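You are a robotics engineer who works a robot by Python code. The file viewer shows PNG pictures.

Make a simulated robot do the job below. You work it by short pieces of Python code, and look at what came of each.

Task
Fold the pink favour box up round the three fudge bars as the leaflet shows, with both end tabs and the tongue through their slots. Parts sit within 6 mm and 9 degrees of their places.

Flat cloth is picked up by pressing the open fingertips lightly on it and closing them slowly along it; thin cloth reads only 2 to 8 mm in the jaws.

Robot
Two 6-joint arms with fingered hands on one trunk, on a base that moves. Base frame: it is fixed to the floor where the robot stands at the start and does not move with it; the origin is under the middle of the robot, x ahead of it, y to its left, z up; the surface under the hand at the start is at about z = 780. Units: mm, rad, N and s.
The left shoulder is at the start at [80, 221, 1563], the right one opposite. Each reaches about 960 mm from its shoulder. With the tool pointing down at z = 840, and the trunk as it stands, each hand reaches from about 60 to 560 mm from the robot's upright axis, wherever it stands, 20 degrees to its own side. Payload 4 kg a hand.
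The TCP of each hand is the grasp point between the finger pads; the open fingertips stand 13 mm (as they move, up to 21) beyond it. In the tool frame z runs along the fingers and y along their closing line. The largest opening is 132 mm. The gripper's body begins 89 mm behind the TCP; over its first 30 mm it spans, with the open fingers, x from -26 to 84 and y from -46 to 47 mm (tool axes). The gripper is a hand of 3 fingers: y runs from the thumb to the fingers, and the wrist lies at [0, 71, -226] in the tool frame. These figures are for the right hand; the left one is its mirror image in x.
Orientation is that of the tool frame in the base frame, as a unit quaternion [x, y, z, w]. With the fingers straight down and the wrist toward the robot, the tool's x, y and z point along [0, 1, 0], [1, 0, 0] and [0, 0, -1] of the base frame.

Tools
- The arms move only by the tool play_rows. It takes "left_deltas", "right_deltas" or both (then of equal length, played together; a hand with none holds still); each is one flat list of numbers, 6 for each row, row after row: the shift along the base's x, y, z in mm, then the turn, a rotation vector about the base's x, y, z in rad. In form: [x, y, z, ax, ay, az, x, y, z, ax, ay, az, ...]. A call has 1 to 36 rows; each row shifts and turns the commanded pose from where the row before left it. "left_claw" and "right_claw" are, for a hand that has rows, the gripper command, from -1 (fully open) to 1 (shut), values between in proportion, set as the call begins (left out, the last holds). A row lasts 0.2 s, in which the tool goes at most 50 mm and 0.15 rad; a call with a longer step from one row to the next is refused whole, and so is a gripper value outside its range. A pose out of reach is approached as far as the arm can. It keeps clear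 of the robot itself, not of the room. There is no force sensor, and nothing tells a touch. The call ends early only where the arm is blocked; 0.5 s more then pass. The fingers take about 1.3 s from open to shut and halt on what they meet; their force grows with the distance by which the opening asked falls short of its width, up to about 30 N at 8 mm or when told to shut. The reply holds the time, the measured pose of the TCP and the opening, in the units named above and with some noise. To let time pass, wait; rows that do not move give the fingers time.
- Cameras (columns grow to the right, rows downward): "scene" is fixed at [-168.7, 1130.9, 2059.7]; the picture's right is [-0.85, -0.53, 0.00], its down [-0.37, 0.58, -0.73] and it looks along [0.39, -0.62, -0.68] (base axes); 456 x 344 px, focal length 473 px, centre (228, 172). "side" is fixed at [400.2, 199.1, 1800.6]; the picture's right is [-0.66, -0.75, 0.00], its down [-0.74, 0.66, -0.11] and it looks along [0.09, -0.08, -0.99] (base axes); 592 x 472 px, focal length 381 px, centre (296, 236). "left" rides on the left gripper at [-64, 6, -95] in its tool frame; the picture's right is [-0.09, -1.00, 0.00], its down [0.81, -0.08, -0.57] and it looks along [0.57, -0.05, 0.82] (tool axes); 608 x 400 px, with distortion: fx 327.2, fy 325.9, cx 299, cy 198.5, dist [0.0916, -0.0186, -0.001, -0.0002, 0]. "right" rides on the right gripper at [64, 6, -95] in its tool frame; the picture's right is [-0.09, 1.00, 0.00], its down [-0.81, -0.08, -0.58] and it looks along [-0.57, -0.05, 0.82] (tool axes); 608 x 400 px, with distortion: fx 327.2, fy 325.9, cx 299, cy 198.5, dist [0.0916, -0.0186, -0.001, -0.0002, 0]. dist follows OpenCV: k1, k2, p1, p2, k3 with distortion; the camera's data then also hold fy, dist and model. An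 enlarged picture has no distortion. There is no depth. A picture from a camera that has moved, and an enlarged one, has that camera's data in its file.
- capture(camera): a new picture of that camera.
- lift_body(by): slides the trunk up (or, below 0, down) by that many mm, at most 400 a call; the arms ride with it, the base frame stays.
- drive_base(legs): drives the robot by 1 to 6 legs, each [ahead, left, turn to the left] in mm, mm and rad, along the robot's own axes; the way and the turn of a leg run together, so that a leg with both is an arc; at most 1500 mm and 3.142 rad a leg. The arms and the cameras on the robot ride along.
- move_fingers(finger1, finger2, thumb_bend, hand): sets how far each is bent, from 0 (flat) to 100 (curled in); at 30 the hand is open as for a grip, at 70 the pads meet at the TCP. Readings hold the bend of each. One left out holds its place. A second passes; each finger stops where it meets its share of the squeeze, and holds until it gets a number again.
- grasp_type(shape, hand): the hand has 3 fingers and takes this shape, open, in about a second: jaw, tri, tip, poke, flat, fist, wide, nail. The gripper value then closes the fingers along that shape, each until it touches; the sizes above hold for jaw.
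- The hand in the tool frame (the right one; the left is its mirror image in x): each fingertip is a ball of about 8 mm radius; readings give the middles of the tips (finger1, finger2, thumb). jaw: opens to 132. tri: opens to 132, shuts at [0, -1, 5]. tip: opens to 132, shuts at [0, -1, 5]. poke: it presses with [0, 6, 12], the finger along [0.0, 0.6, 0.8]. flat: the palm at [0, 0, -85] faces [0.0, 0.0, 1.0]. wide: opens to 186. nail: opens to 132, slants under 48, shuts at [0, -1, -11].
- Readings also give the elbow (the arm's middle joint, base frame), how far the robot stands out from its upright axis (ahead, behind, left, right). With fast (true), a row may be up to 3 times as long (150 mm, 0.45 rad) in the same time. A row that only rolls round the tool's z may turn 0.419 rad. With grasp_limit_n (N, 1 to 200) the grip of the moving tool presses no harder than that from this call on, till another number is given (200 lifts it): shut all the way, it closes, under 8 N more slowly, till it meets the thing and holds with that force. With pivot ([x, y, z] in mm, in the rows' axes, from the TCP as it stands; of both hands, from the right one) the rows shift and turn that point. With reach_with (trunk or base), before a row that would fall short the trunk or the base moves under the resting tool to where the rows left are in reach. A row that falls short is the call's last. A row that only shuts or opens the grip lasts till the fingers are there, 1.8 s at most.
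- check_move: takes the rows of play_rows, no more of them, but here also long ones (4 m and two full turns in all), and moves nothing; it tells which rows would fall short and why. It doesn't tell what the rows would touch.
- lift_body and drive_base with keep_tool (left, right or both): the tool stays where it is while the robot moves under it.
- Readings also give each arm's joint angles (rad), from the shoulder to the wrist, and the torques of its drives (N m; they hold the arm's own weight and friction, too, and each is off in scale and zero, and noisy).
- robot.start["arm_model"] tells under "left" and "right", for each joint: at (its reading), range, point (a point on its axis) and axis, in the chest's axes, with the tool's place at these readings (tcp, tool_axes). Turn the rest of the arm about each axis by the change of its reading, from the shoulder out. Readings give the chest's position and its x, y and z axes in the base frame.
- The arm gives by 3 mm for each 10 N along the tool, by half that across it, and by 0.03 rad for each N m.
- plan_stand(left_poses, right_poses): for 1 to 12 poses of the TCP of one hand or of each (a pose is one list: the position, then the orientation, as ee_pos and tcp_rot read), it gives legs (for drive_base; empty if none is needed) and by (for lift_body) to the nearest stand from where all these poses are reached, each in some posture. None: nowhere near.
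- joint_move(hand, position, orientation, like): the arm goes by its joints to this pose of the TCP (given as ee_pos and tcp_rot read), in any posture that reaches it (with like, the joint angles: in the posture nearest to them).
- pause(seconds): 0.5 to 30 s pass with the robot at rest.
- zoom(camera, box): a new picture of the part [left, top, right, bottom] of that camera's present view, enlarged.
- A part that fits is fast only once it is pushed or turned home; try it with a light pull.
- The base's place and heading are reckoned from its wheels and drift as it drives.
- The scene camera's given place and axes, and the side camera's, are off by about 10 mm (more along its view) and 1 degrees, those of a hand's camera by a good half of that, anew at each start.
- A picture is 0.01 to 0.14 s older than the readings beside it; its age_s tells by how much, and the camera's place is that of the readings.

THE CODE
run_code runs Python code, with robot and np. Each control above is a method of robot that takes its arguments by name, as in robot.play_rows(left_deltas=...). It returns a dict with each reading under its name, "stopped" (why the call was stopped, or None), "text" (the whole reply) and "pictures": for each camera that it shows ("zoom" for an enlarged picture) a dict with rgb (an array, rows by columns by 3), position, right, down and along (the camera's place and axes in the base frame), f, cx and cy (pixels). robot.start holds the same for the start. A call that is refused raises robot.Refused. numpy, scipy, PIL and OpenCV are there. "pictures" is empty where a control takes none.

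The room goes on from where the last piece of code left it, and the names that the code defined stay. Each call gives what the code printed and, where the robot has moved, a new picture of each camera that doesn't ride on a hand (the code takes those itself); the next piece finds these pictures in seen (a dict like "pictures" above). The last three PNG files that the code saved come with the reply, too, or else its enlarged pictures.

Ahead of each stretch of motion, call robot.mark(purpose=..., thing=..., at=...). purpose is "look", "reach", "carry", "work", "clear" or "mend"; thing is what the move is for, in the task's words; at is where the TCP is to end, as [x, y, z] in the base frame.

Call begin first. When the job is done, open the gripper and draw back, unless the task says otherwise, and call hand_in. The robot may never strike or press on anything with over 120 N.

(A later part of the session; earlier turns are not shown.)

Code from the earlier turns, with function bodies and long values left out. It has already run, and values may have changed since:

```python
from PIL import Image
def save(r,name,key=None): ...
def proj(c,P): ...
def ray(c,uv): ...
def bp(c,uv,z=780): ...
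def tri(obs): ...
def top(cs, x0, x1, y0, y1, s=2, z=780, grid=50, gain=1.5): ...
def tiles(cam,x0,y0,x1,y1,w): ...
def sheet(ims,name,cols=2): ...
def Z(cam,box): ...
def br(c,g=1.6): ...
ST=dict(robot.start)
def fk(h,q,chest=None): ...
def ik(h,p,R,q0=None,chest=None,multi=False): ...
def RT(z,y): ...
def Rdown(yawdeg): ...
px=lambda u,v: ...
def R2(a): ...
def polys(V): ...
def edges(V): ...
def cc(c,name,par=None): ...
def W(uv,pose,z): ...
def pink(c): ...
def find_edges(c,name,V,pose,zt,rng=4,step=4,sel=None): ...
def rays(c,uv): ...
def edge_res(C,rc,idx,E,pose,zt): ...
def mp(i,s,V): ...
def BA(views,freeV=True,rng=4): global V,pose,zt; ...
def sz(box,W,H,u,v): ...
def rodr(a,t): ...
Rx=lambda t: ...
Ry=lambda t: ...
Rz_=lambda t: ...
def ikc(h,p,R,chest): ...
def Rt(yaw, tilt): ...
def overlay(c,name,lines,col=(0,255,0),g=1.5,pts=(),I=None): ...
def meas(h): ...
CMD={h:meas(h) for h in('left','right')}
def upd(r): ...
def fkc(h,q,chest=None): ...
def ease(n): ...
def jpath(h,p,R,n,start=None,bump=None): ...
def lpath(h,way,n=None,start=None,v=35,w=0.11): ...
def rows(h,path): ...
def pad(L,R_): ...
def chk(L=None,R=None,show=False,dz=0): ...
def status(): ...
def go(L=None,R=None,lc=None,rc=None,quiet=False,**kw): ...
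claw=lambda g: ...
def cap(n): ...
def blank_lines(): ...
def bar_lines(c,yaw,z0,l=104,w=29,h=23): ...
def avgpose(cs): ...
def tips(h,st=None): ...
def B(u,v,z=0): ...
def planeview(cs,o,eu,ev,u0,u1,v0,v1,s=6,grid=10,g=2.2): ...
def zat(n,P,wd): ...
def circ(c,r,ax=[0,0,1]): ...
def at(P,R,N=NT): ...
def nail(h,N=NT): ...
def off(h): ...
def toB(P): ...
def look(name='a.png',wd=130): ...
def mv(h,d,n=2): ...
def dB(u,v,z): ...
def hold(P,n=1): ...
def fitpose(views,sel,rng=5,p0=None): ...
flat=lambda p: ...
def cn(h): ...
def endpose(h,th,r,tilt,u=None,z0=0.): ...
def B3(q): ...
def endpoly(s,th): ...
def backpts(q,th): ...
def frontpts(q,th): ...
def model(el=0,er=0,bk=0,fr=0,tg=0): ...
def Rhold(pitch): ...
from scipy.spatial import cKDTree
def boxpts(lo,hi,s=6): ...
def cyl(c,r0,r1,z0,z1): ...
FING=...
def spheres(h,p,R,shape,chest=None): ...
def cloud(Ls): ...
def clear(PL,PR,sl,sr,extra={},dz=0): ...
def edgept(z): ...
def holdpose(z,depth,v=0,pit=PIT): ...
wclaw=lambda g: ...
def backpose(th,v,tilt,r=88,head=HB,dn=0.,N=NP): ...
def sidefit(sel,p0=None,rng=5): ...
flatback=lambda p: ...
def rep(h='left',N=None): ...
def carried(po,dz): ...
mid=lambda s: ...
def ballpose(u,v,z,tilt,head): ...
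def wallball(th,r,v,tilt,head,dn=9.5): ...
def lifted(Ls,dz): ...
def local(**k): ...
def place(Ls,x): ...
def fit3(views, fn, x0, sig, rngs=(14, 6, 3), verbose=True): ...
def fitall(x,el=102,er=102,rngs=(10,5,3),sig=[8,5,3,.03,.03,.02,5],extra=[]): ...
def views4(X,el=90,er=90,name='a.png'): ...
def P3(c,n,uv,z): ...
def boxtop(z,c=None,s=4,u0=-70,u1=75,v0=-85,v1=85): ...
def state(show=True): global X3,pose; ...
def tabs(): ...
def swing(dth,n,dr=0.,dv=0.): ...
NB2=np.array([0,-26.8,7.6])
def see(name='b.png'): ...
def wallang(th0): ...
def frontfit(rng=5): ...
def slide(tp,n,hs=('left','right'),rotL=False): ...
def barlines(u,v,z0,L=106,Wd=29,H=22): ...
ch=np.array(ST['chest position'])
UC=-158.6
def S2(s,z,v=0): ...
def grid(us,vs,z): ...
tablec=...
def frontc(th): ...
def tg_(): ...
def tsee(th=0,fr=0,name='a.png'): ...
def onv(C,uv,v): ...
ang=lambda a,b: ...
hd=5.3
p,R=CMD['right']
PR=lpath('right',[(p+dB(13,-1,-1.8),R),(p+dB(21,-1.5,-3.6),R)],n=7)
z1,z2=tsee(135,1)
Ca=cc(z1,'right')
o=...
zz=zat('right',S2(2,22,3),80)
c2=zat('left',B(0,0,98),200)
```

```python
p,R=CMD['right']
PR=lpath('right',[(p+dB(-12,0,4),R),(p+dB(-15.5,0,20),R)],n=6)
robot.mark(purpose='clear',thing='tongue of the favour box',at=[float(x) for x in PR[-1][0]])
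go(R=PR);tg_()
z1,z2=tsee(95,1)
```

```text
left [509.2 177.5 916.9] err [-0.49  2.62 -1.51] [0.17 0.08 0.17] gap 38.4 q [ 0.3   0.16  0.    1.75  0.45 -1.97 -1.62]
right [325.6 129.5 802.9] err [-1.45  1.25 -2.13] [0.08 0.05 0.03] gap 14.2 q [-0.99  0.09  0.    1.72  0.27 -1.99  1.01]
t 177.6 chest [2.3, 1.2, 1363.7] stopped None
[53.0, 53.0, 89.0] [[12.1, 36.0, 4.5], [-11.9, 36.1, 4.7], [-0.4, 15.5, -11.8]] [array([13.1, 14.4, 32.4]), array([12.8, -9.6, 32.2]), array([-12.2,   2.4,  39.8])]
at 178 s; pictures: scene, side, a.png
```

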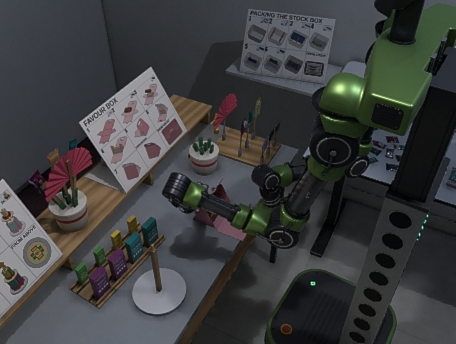

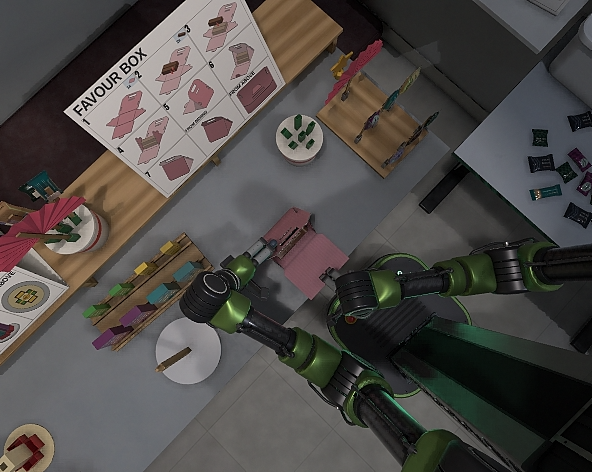

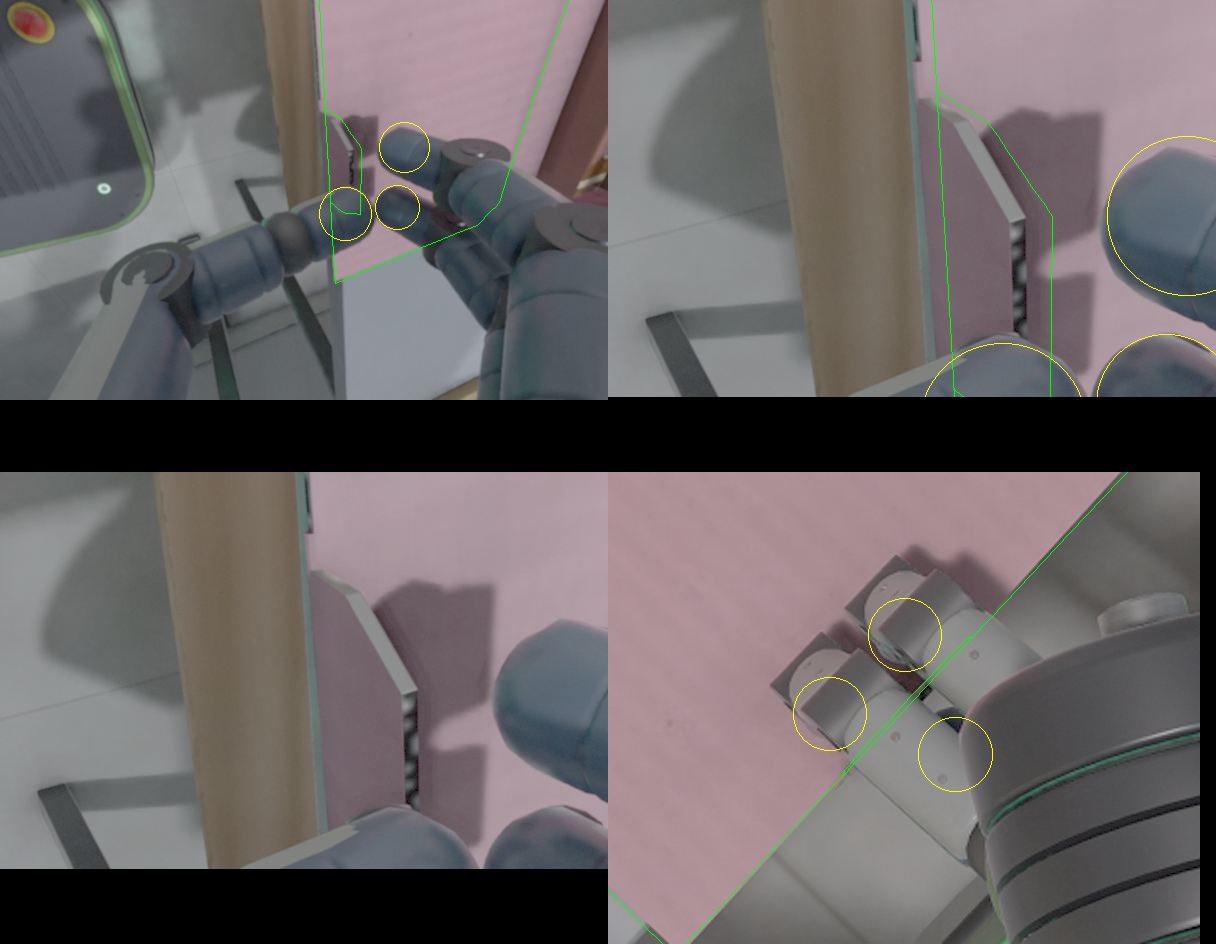

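```python
Ca=cc(z1,'right')
o={nm:onv(Ca,uv,v) for nm,uv,v in(('base out',(310,99),21.2),('mid',(353,121),20.7),('tip',(410,221),14))}
for k,v in o.items(): print(k,v.round(1))
print(ang(o['mid'],o['tip']),ang(o['base out']+[1,0,0],o['tip']))
zz=zat('right',S2(-1,20,8),75);br_=br(zz,2.5);Image.fromarray(br_).save('a.png');TZ=zz
# table edge in the side picture, left and right of the wall
for vv in (100,-100):
    z=zat('side',S2(10,0,vv),30);sheet([overlay(z,'side',[[S2(s,0,vv-20),S2(s,0,vv+20)] for s in (0,10,20)],g=2)],'b.png' if vv>0 else 'c.png',cols=1)
```

```text
base out [-2.5 21.2  2.8]
mid [-1.  20.7 10.5]
tip [-1.1 14.  23.2]
89.27237566723805 91.18113048428974
at 178 s; pictures: a.png, b.png, c.png
```

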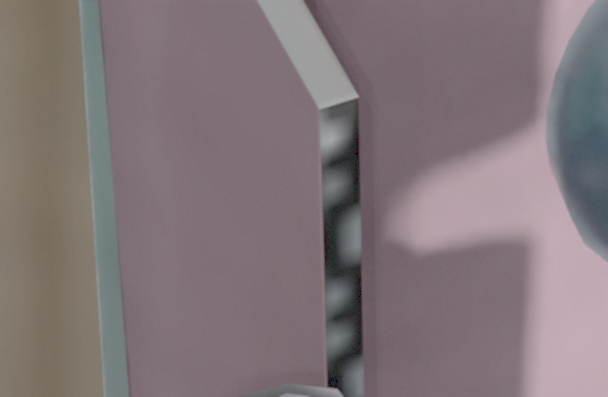

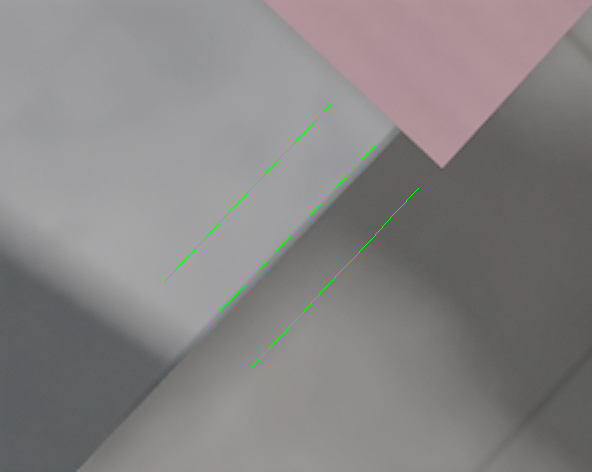

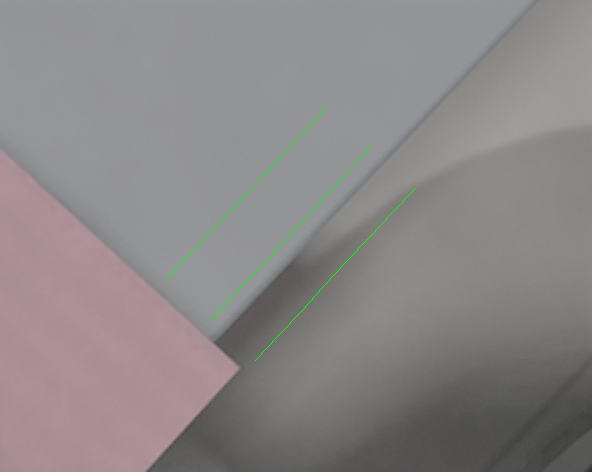

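```python
NTp=np.array([0,-34,3.5]);NF2=np.array([0,33,4.5])
p,R=CMD['right'];f0=toB(p+R@NF2)-[UC,0,0];print(f0)
Re=Rt(hd,80);pe=at(S2(-25,-12,0),Re,NTp)[0];f1=toB(pe+Re@NF2)-[UC,0,0];print(f1)
PR=[]
for s in ease(11):
    f=f0+(f1-f0)*np.array([s,s,1-(1-s)**2]);PR.append(at(S2(f[0],f[2],f[1]),Rt(hd,22+58*s),NF2))
tonguec=np.array([S2(-1,z,v) for z in np.arange(1,24,2) for v in np.arange(-20,21,4)])
FING['g50']=([(24,-100),(52,-45),(41,-14),(33,4.5)],[(-24,-100),(-55,-45),(-43,-14),(-34,3.5)])
clear(None,PR,'ptr','g50',dict(tab=tablec,fw=frontc(0),tg=tonguec))
robot.mark(purpose='reach',thing='front wall of the favour box',at=[float(x) for x in PR[-1][0]])
go(R=PR,rc=wclaw(50));tg_()
z1,z2=tsee(90,0)
```

```text
[11.41  1.01 33.42]
[-12.38  -0.    53.81]
{'r-tab': (26, 10, 'thumb'), 'r-fw': (20, 10, 'thumb'), 'r-tg': (8, 0, 'fing'), 'r-table': (-36, 10, 'thumb'), 'hands': (17, 5, 'arm/arm')}
  left min [  0.29   0.17   0.     1.74   0.45  -1.97  -1.62 521.94] max [  0.29   0.17   0.     1.74   0.45  -1.97  -1.62 521.94]
  right min [ -1.45  -0.12   0.     1.57  -0.7   -1.97   0.99 504.58] max [ -1.     0.08   0.     1.8    0.23  -1.35   1.48 560.67]
left [509.1 177.2 916.9] err [-0.59  2.32 -1.51] [0.17 0.17 0.11] gap 38.4 q [ 0.3   0.16  0.    1.75  0.45 -1.97 -1.62]
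right [325.  127.  799.7] err [-0.53  0.53 -2.2 ] [-0.09 -0.12  0.23] gap 51.0 q [-1.47 -0.12  0.    1.57 -0.7  -1.35  1.5 ]
t 180.4 chest [1.8, 0.8, 1363.7] stopped None
[55.0, 55.0, 54.0] [[12.9, 33.3, 5.1], [-12.1, 32.8, 5.7], [0.0, -33.1, 4.3]] [array([-12.3,  13.6,  51.8]), array([-11.7, -11.4,  51.2]), array([-24.5,   0.5, -13.5])]
at 180 s; pictures: scene, side, a.png
```

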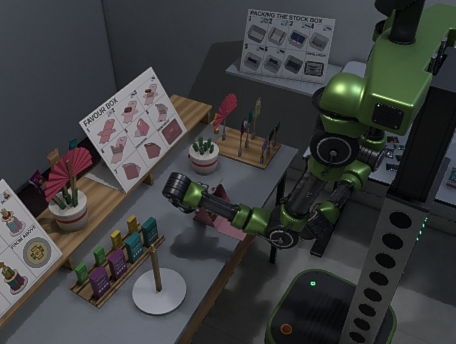

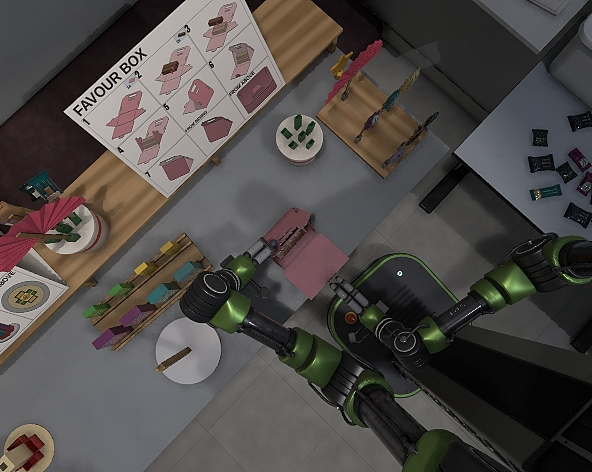

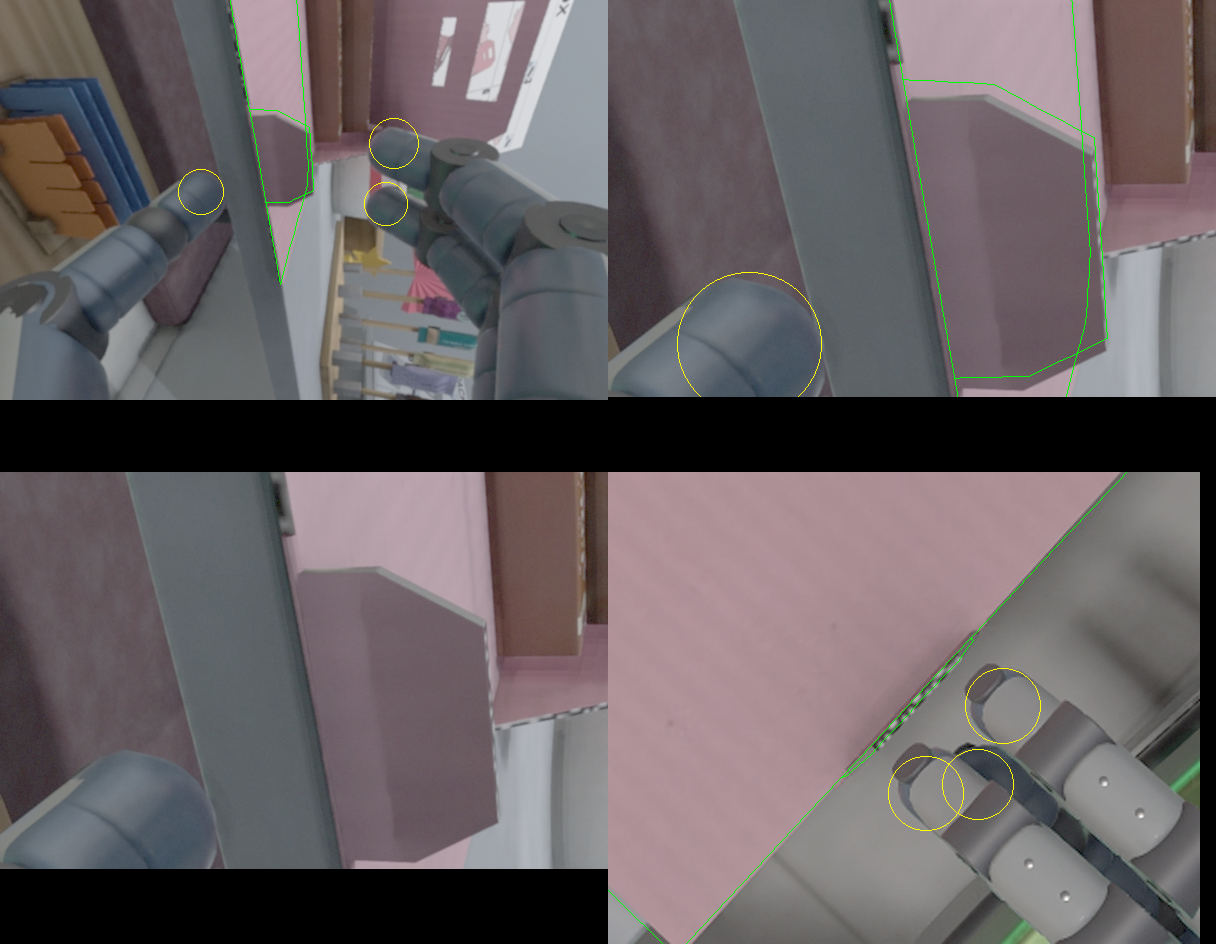

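```python
r=upd(robot.move_fingers(finger1=100,finger2=100,hand='right'));print(r['stopped']);tg_()
def wallc(th,r,v=0,gap=9.):
    t=np.radians(th);return B(-48.6-r*np.cos(t)-gap*np.sin(t),v,1+r*np.sin(t)-gap*np.cos(t))
FING['rp']=([(24,-100),(28,-41),(-4,-34),(-22,-44)],[(-24,-100),(-55,-45),(-43,-14),(-34,3.5)])
NTp=np.array([0,-33.3,4.2])
backc=B3(backpts(np.array([[u,v] for u in np.arange(50,211,3) for v in np.arange(-76,77,4)]),116.5))
for t in (70,80,88):
  for (th,r_,v) in ((30,100,0),(60,97,10),(90,92,20),(105,88,25),(116.5,85,25),(116.5,90,35)):
    P=at(wallc(th,r_,v),Rt(hd,t),NTp);C,rr,nm,q,D=spheres('right',*P,'rp',ch);CL,rl,nl,_,_=spheres('left',*CMD['left'],'ptr',ch)
    d1=cKDTree(backc).query(C)[0]-rr;d2=np.linalg.norm(C[:,None]-CL[None],axis=2)-rr[:,None]-rl[None];j=np.unravel_index(d2.argmin(),d2.shape)
    m=np.array([n!='thumb' for n in nm]);d3=(cKDTree(frontc(th)).query(C)[0]-rr)[m]
    print(t,th,r_,v,'back',d1.min().round(),nm[d1.argmin()],'left',d2.min().round(),nm[j[0]],nl[j[1]],'front',d3.min().round(),q,int(D))
z1,z2=tsee(90,0)
```

```text
None
[86.0, 86.0, 54.0] [[11.6, -15.1, -17.8], [-12.7, -15.0, -17.9], [0.0, -33.1, 4.3]] [array([-43.1,  10.8,   8.9]), array([-43.2, -13.5,   9. ]), array([-24.5,  -0.8, -12.7])]
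70 30 100 0 back 130.0 fing left 17.0 arm arm front 26.0 [-1.25 -0.08  0.    1.79 -0.48 -1.5   1.14] 507
70 60 97 10 back 93.0 fing left 16.0 arm arm front 28.0 [-1.18 -0.    0.    1.83 -0.46 -1.56  1.03] 499
70 90 92 20 back 47.0 thumb left 17.0 arm arm front 32.0 [-1.09  0.09  0.    1.76 -0.43 -1.54  0.94] 516
70 105 88 25 back 25.0 fing left 13.0 arm arm front 36.0 [-1.05  0.13  0.    1.69 -0.42 -1.5   0.92] 532
70 116.5 85 25 back 8.0 fing left 16.0 arm arm front 41.0 [-1.02  0.15  0.    1.64 -0.41 -1.47  0.9 ] 544
70 116.5 90 35 back 7.0 fing left 8.0 arm arm front 41.0 [-1.03  0.18  0.    1.62 -0.42 -1.48  0.91] 549
80 30 100 0 back 143.0 thumb left 25.0 arm arm front 27.0 [-1.33 -0.1   0.    1.72 -0.66 -1.39  1.28] 525
80 60 97 10 back 95.0 thumb left 7.0 arm arm front 30.0 [-1.24 -0.05  0.    1.77 -0.64 -1.43  1.15] 513
80 90 92 20 back 47.0 thumb left 6.0 arm arm front 36.0 [-1.15  0.04  0.    1.72 -0.6  -1.4   1.05] 526
80 105 88 25 back 28.0 thumb left 6.0 arm arm front 40.0 [-1.1   0.08  0.    1.65 -0.59 -1.35  1.03] 542
80 116.5 85 25 back 17.0 thumb left 11.0 arm arm front 45.0 [-1.07  0.1   0.    1.6  -0.58 -1.32  1.01] 553
80 116.5 90 35 back 13.0 thumb left 0.0 arm arm front 45.0 [-1.08  0.13  0.    1.59 -0.59 -1.33  1.02] 557
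88 30 100 0 back 142.0 thumb left 39.0 arm arm front 28.0 [-1.38 -0.11  0.    1.64 -0.82 -1.33  1.41] 545
88 60 97 10 back 95.0 thumb left 11.0 arm arm front 32.0 [-1.29 -0.06  0.    1.7  -0.79 -1.34  1.27] 530
88 90 92 20 back 47.0 thumb left 4.0 arm arm front 38.0 [-1.19  0.01  0.    1.66 -0.76 -1.29  1.17] 541
88 105 88 25 back 28.0 thumb left 6.0 arm arm front 43.0 [-1.14  0.05  0.    1.59 -0.75 -1.25  1.15] 555
88 116.5 85 25 back 17.0 thumb left 11.0 arm arm front 47.0 [-1.11  0.08  0.    1.55 -0.74 -1.21  1.14] 566
88 116.5 90 35 back 13.0 thumb left 1.0 arm arm front 47.0 [-1.11  0.1   0.    1.53 -0.74 -1.22  1.14] 570
at 183 s; pictures: scene, side, a.png
```

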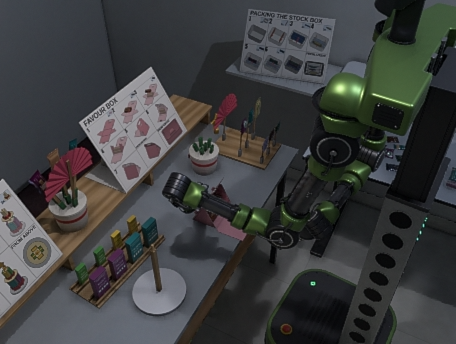

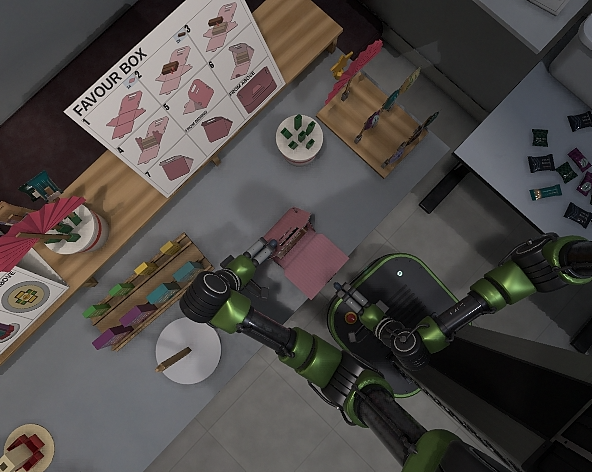

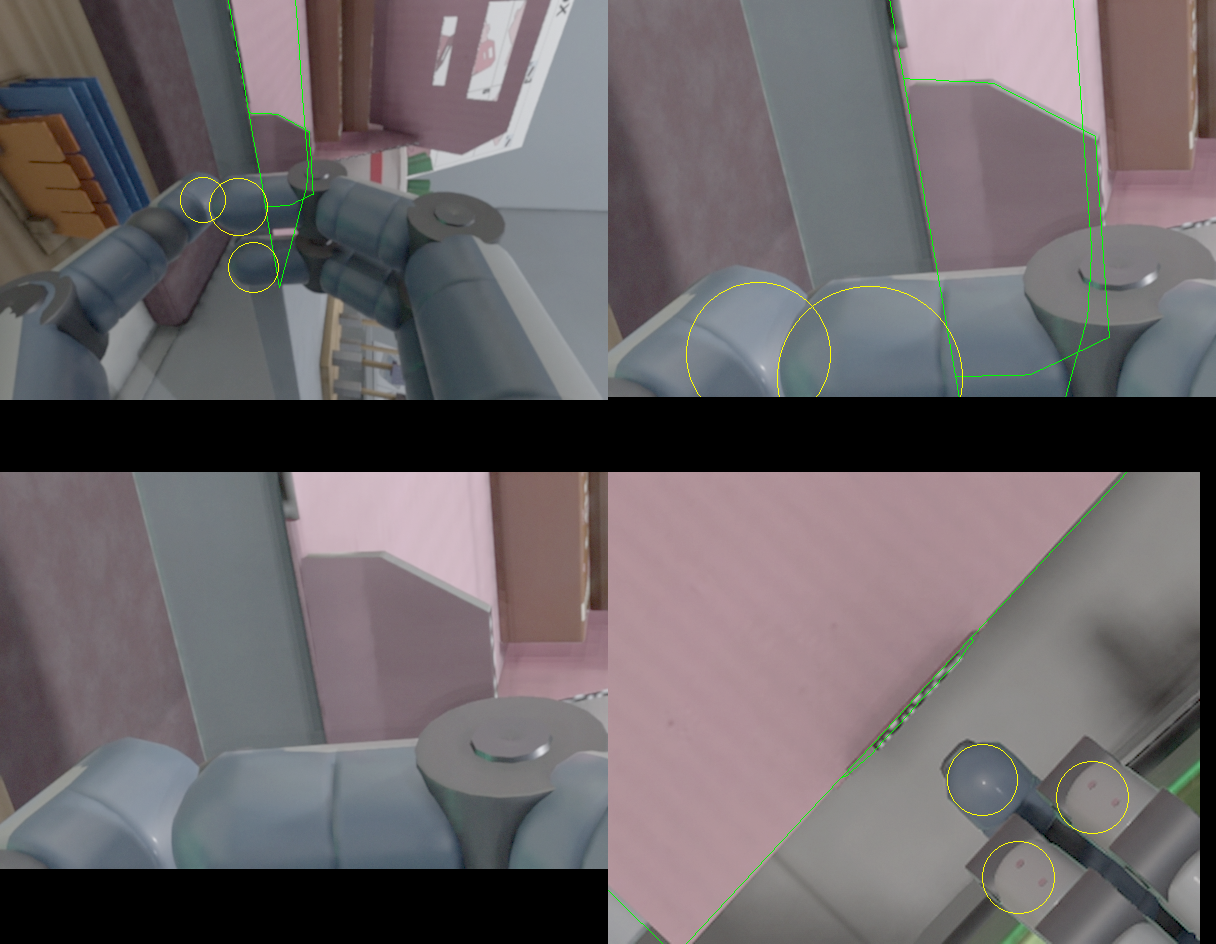

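```python
FING['rp']=([(24,-100),(36,-42),(6,-18),(-15,-18)],[(-24,-100),(-55,-45),(-43,-14),(-34,3.5)])
print(toB(nail('left',NB2)))
RP=Rt(hd+14,78);VP=36
for (th,r_) in ((30,102),(60,97),(90,92),(105,90),(116.5,87)):
    P=at(wallc(th,r_,VP),RP,NTp);C,rr,nm,q,D=spheres('right',*P,'rp',ch);CL,rl,nl,_,_=spheres('left',*CMD['left'],'ptr',ch)
    d1=cKDTree(backc).query(C)[0]-rr;d2=np.linalg.norm(C[:,None]-CL[None],axis=2)-rr[:,None]-rl[None];j=np.unravel_index(d2.argmin(),d2.shape)
    m=np.array([n!='thumb' for n in nm]);d3=(cKDTree(frontc(th)).query(C)[0]-rr)[m]
    print(th,r_,'back',d1.min().round(),nm[d1.argmin()],'left',d2.min().round(),nm[j[0]],nl[j[1]],'front',d3.min().round(),q,int(D))
PR=lpath('right',[at(S2(-12,-12,VP-6),RP,NTp),at(S2(-3.8,-11,VP),RP,NTp)],n=5)
PR+=lpath('right',[at(S2(-3.3,3,VP),RP,NTp),at(S2(-2,8,VP),RP,NTp)],n=4,start=PR[-1])
clear(None,PR,'ptr','rp',dict(tab=tablec,tg=tonguec));chk(R=PR)
```

```text
[  6.29  38.32 109.64]
30 102 back 132.0 fing left 34.0 arm arm front 8.0 [-1.29 -0.13  0.    1.77 -0.55 -1.26  1.02] 513
60 97 back 86.0 fing left 32.0 arm arm front 9.0 [-1.19 -0.09  0.    1.83 -0.5  -1.31  0.87] 496
90 92 back 37.0 fing left 41.0 arm arm front 15.0 [-1.08 -0.02  0.    1.8  -0.45 -1.29  0.76] 505
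105 90 back 15.0 fing left 30.0 thumb thumb front 20.0 [-1.02  0.01  0.    1.75 -0.42 -1.25  0.71] 517
116.5 87 back 3.0 fing left 21.0 thumb thumb front 24.0 [-0.99  0.04  0.    1.7  -0.41 -1.22  0.69] 529
{'r-tab': (6, 7, 'thumb'), 'r-tg': (5, 4, 'fing'), 'r-table': (-36, 0, 'thumb')}
  left min [  0.29   0.18   0.     1.73   0.45  -1.97  -1.62 522.44] max [  0.29   0.18   0.     1.73   0.45  -1.97  -1.62 522.44]
  right min [ -1.44  -0.15   0.     1.59  -0.69  -1.32   1.13 537.33] max [ -1.34  -0.13   0.     1.67  -0.59  -1.16   1.44 557.43]
right 9 max step 11.6 0.073 D 557
  qmin [-1.44 -0.15  0.    1.59 -0.69 -1.32  1.13] qmax [-1.34 -0.13  0.    1.67 -0.59 -1.16  1.44]
every row is in reach
right fingertips at the last pose, as now bent (base frame): [[321.0, 169.0, 808.0], [329.0, 147.0, 808.0], [341.0, 164.0, 785.0]]
at 183 s; pictures: scene, side
```

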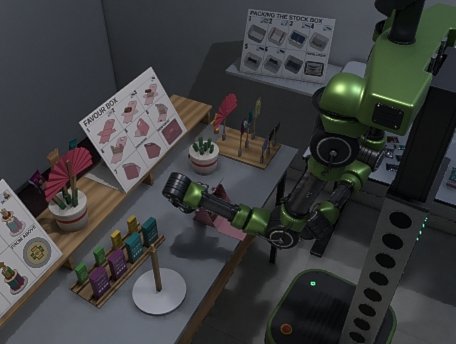

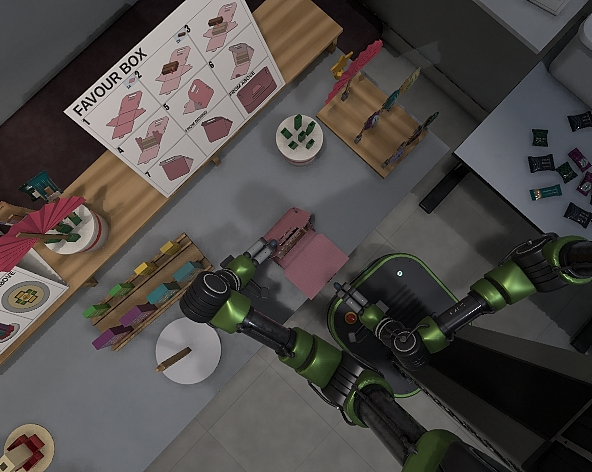

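```python
RP=Rt(hd+14,82)
PR=lpath('right',[at(S2(-11,-11.5,VP-6),RP,NTp),at(S2(-3,-10,VP),RP,NTp)],n=5)
PR+=lpath('right',[at(S2(-2.5,4,VP),RP,NTp),at(S2(-1,10,VP),RP,NTp)],n=4,start=PR[-1])
robot.mark(purpose='work',thing='front wall of the favour box',at=[float(x) for x in PR[-1][0]])
go(R=PR);tg_()
def fsee(fr,tg=90,bk=116.5,name='a.png'):
    m=model(el=87,er=87,bk=bk,fr=fr,tg=tg);pts=[(t,8) for t in tips('right')];e=B3(frontpts([-158.6,0],fr))
    c=cap('right');z1=zat('right',e,260);z2=zat('side',e,75);l=cap('left')
    sheet([overlay(c,'right',m,g=2,pts=pts),br(z1,2.3),overlay(z2,'side',m,g=2,pts=pts),br(l,2)],name);return c,z1,z2,l
fsee(9);
```

```text
left [509.1 177.2 916.9] err [-0.59  2.32 -1.51] [0.17 0.17 0.11] gap 38.4 q [ 0.3   0.16  0.    1.75  0.45 -1.97 -1.62]
right [342.2 164.2 820.8] err [-1.91 -0.26 -2.57] [ 0.05  0.15 -0.04] gap 35.5 q [-1.38 -0.15  0.    1.65 -0.68 -1.17  1.22]
t 185.1 chest [1.8, 0.8, 1363.7] stopped None
[100.0, 100.0, 54.0] [[12.4, -21.1, -44.3], [-12.0, -21.0, -43.6], [0.0, -33.1, 4.3]] [array([-50.9,  36.8,  26.4]), array([-44.3,  13.3,  26.3]), array([-2.9, 36. ,  7.6])]
at 185 s; pictures: scene, side, a.png
```

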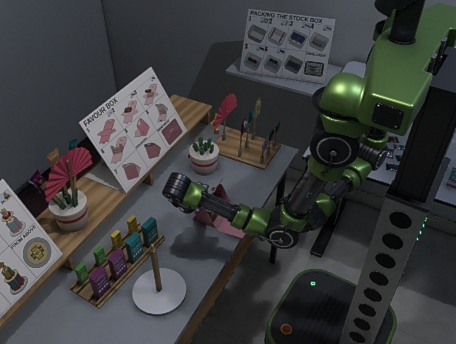

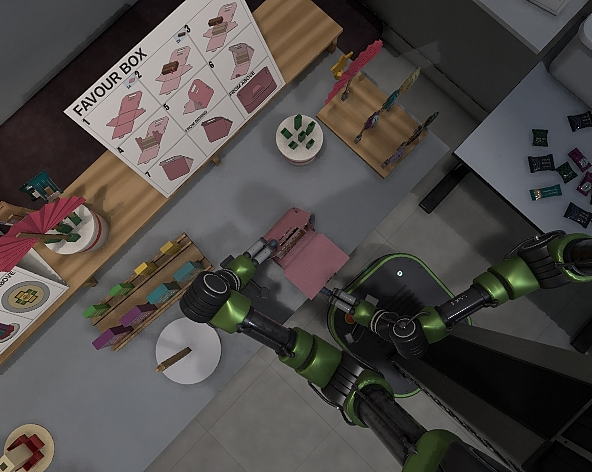

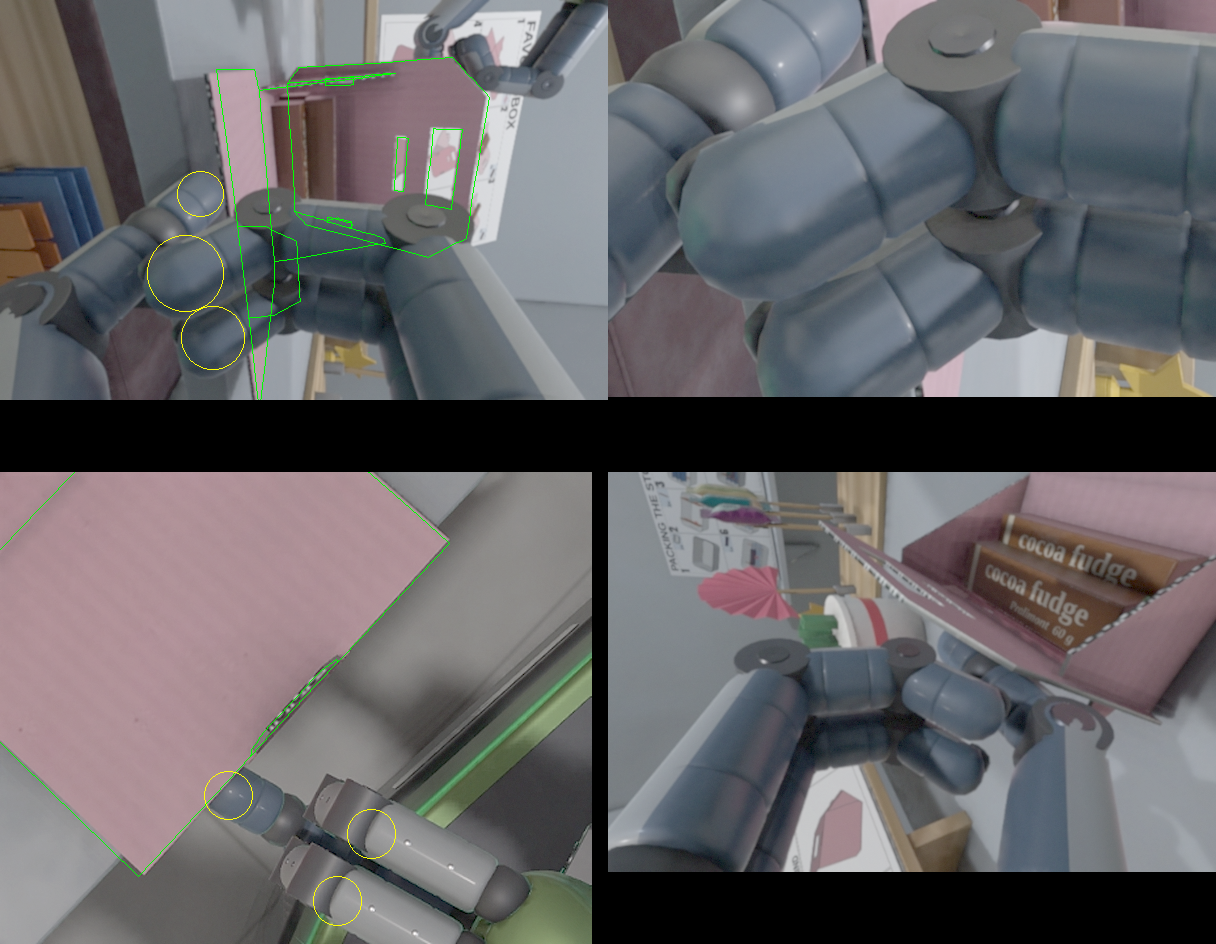

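```python
FING['rp']=([(24,-100),(28,-41),(-4,-34),(-22,-44)],[(-24,-100),(-55,-45),(-43,-14),(-34,3.5)])
rc_=lambda th:103-8*np.radians(th-15)
ths=np.r_[11,15,20,27,35,44,53,62,70,77,83,88,92,94]
PR=[at(wallc(th,107 if th==11 else rc_(th),VP),RP,NTp) for th in ths]
PR[0]=at(S2(3.5,12,VP),RP,NTp)
print([(toB(p+R@NTp)-[UC,0,0]).round(1)[[0,2]] for p,R in PR[:4]])
clear(None,PR,'ptr','rp',dict(bk=backc))
robot.mark(purpose='work',thing='front wall of the favour box',at=[float(x) for x in PR[-1][0]])
go(R=PR);print(toB(nail('right',NTp)))
X=wallang(116.5)
fsee(93);
```

```text
[array([ 3.5, 12. ]), array([ 8.2, 19. ]), array([10.8, 27.5]), array([15.6, 39. ])]
{'l-bk': (0, 0, 'thumb'), 'r-table': (-14, 0, 'thumb'), 'hands': (33, 7, 'arm/arm')}
  left min [  0.29   0.18   0.     1.73   0.45  -1.97  -1.62 522.44] max [  0.29   0.18   0.     1.73   0.45  -1.97  -1.62 522.44]
  right min [ -1.35  -0.14   0.     1.65  -0.67  -1.24   0.8  502.5 ] max [ -1.08  -0.03   0.     1.81  -0.51  -1.16   1.18 543.59]
left [509.2 177.3 916.9] err [-0.49  2.42 -1.51] [0.17 0.08 0.17] gap 38.4 q [ 0.3   0.16  0.    1.75  0.45 -1.97 -1.62]
right [450.9 174.4 903.7] err [-1.18 -0.08 -3.04] [0.01 0.09 0.03] gap 35.5 q [-1.09 -0.04  0.    1.78 -0.51 -1.2   0.81]
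t 188.2 chest [2.1, 0.9, 1363.7] stopped None
[-52.39  36.04  90.33]
n 172 med 0.48
[504.75 143.18] 5.97 115.46
at 188 s; pictures: scene, side, a.png
```

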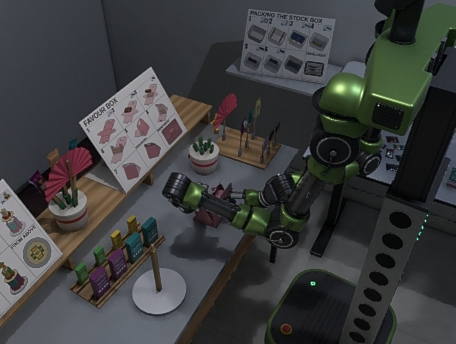

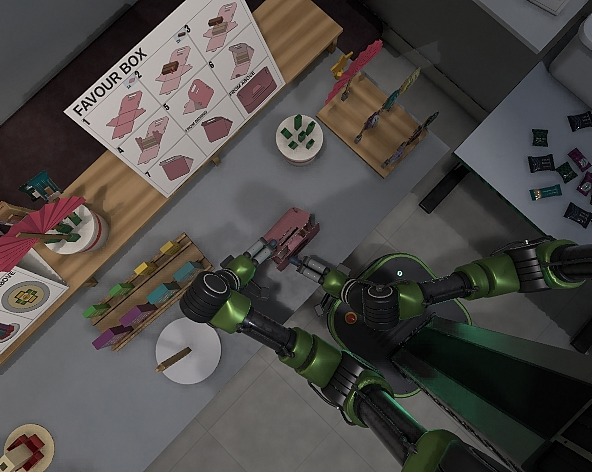

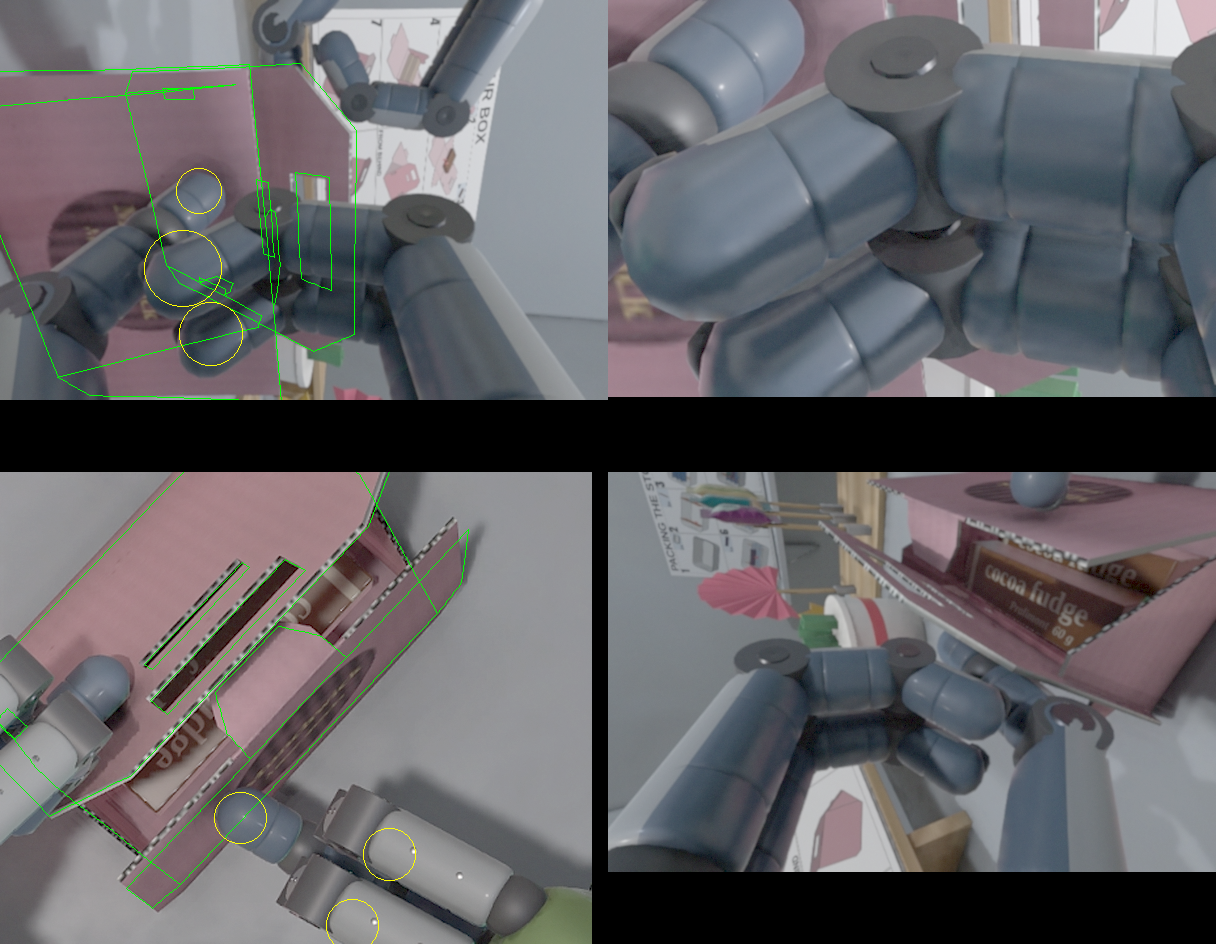

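```python
PR=[at(wallc(th,rc_(th),VP),RP,NTp) for th in (97,100.5,102.5)]
robot.mark(purpose='work',thing='tongue of the favour box',at=[float(x) for x in PR[-1][0]])
go(R=PR);print(toB(nail('right',NTp)))
def ssee(fr,tg=90,bk=116.5,name='a.png'):
    m=model(el=87,er=87,bk=bk,fr=fr,tg=tg);e=B(-3,0,100)
    l1=zat('left',e,200);s1=zat('side',e,45);l=cap('left');s2=zat('scene',e,50)
    sheet([br(l1,2.3),br(s1,2),overlay(l1,'left',m,g=2.3),br(zat('side',B(0,0,60),90),2),br(l,2),br(cap('right'),2)],name);return l1,s1
l1,s1=ssee(102.5)
```

```text
left [509.1 177.3 916.9] err [-0.59  2.42 -1.51] [0.17 0.08 0.17] gap 38.4 q [ 0.3   0.16  0.    1.75  0.45 -1.97 -1.62]
right [464.5 175.4 903.6] err [-0.95 -0.32 -1.35] [0.06 0.16 0.09] gap 35.6 q [-1.06 -0.03  0.    1.76 -0.5  -1.19  0.78]
t 189.3 chest [1.9, 1.0, 1363.7] stopped None
[-38.8   35.81  90.23]
at 190 s; pictures: scene, side, a.png
```

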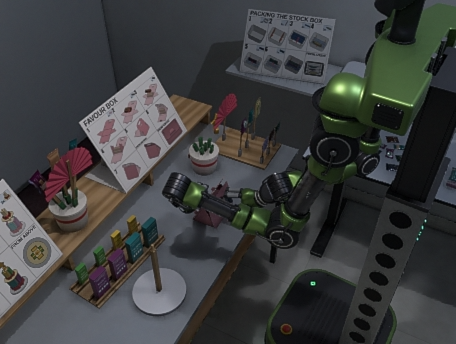

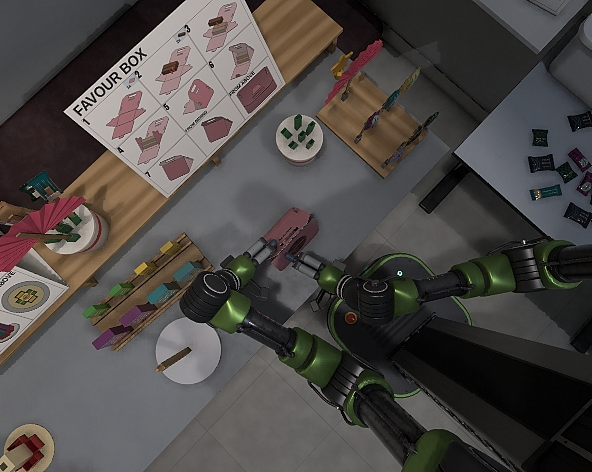

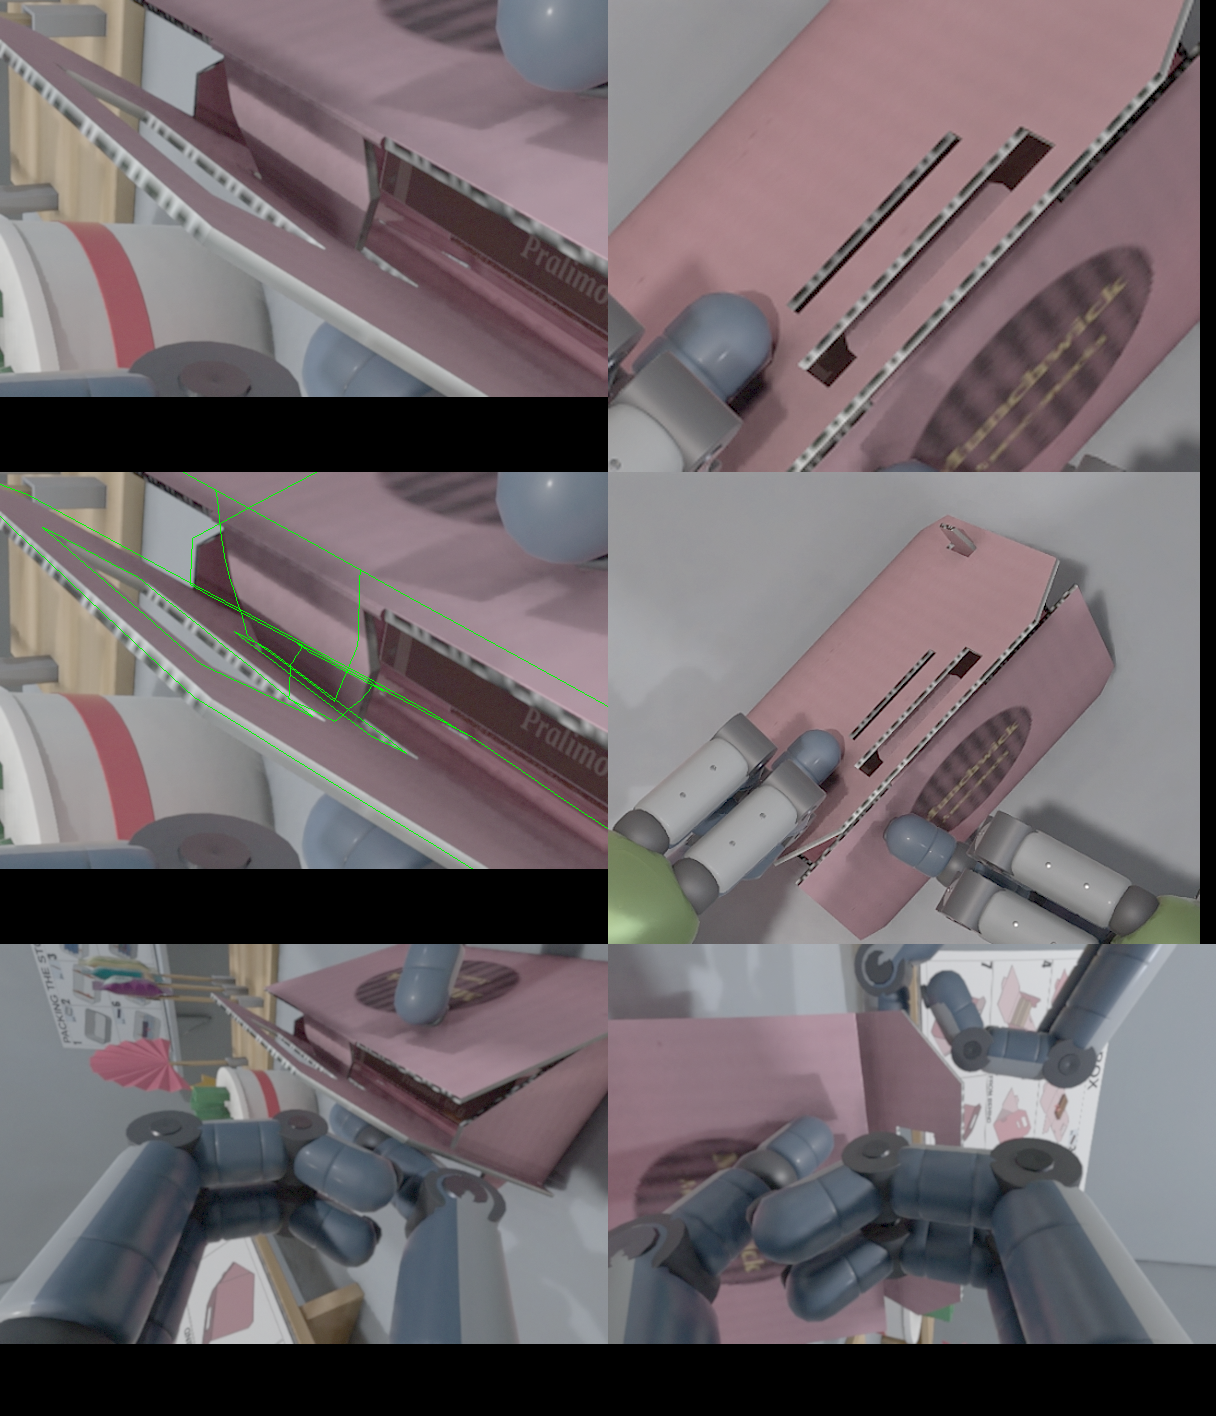

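```python
a=zat('left',B(-1,8,99),80);b=zat('side',B(0,0,99),24)
X=wallang(116)
sheet([br(a,2.6),br(b,2)],'a.png')
```

```text
n 157 med 0.35
[504.97 142.5 ] 5.51 116.43
at 190 s; pictures: a.png
```

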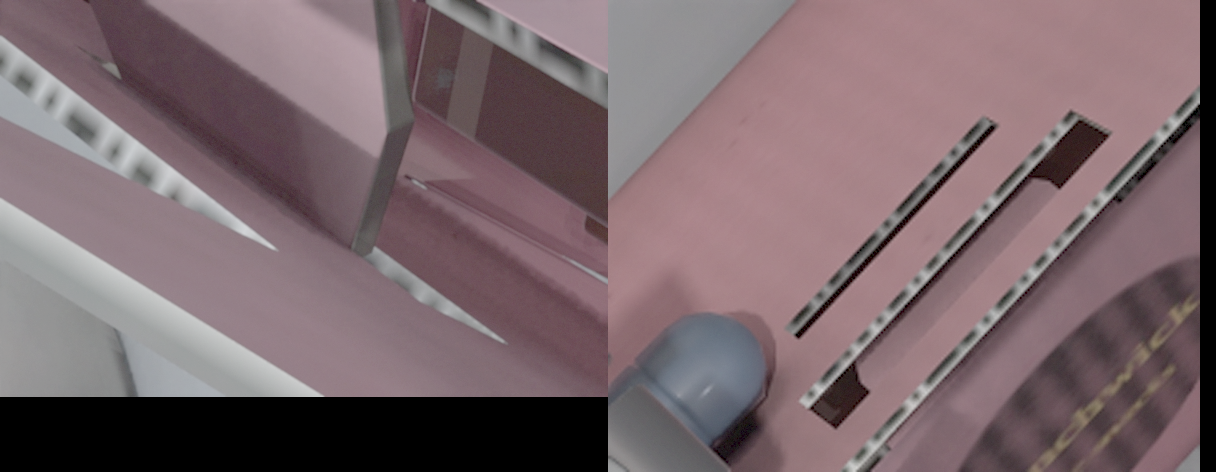

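```python
tqR=np.array(ST['right_joint torques'])
PR=[at(wallc(th,rc_(th),VP),RP,NTp) for th in (104,105.5,106.5)]
robot.mark(purpose='work',thing='tongue of the favour box',at=[float(x) for x in PR[-1][0]])
go(R=PR);print(toB(nail('right',NTp)),ST['right_fingertips'][2],np.array(ST['right_joint torques'])-tqR)
l1,s1=ssee(110)
```

```text
left [509.2 177.3 916.9] err [-0.49  2.42 -1.51] [0.17 0.08 0.17] gap 38.4 q [ 0.3   0.16  0.    1.75  0.45 -1.97 -1.62]
right [472.  175.9 902.6] err [ 0.45 -0.38 -0.83] [0.06 0.16 0.09] gap 36.6 q [-1.04 -0.02  0.    1.74 -0.49 -1.17  0.77]
t 190.5 chest [2.1, 1.0, 1363.7] stopped None
[-31.28  35.62  89.23] [0.0, -33.1, 4.3] [-0.25 -0.08  0.31 -0.15  0.05  0.07  0.05]
at 191 s; pictures: scene, side, a.png
```

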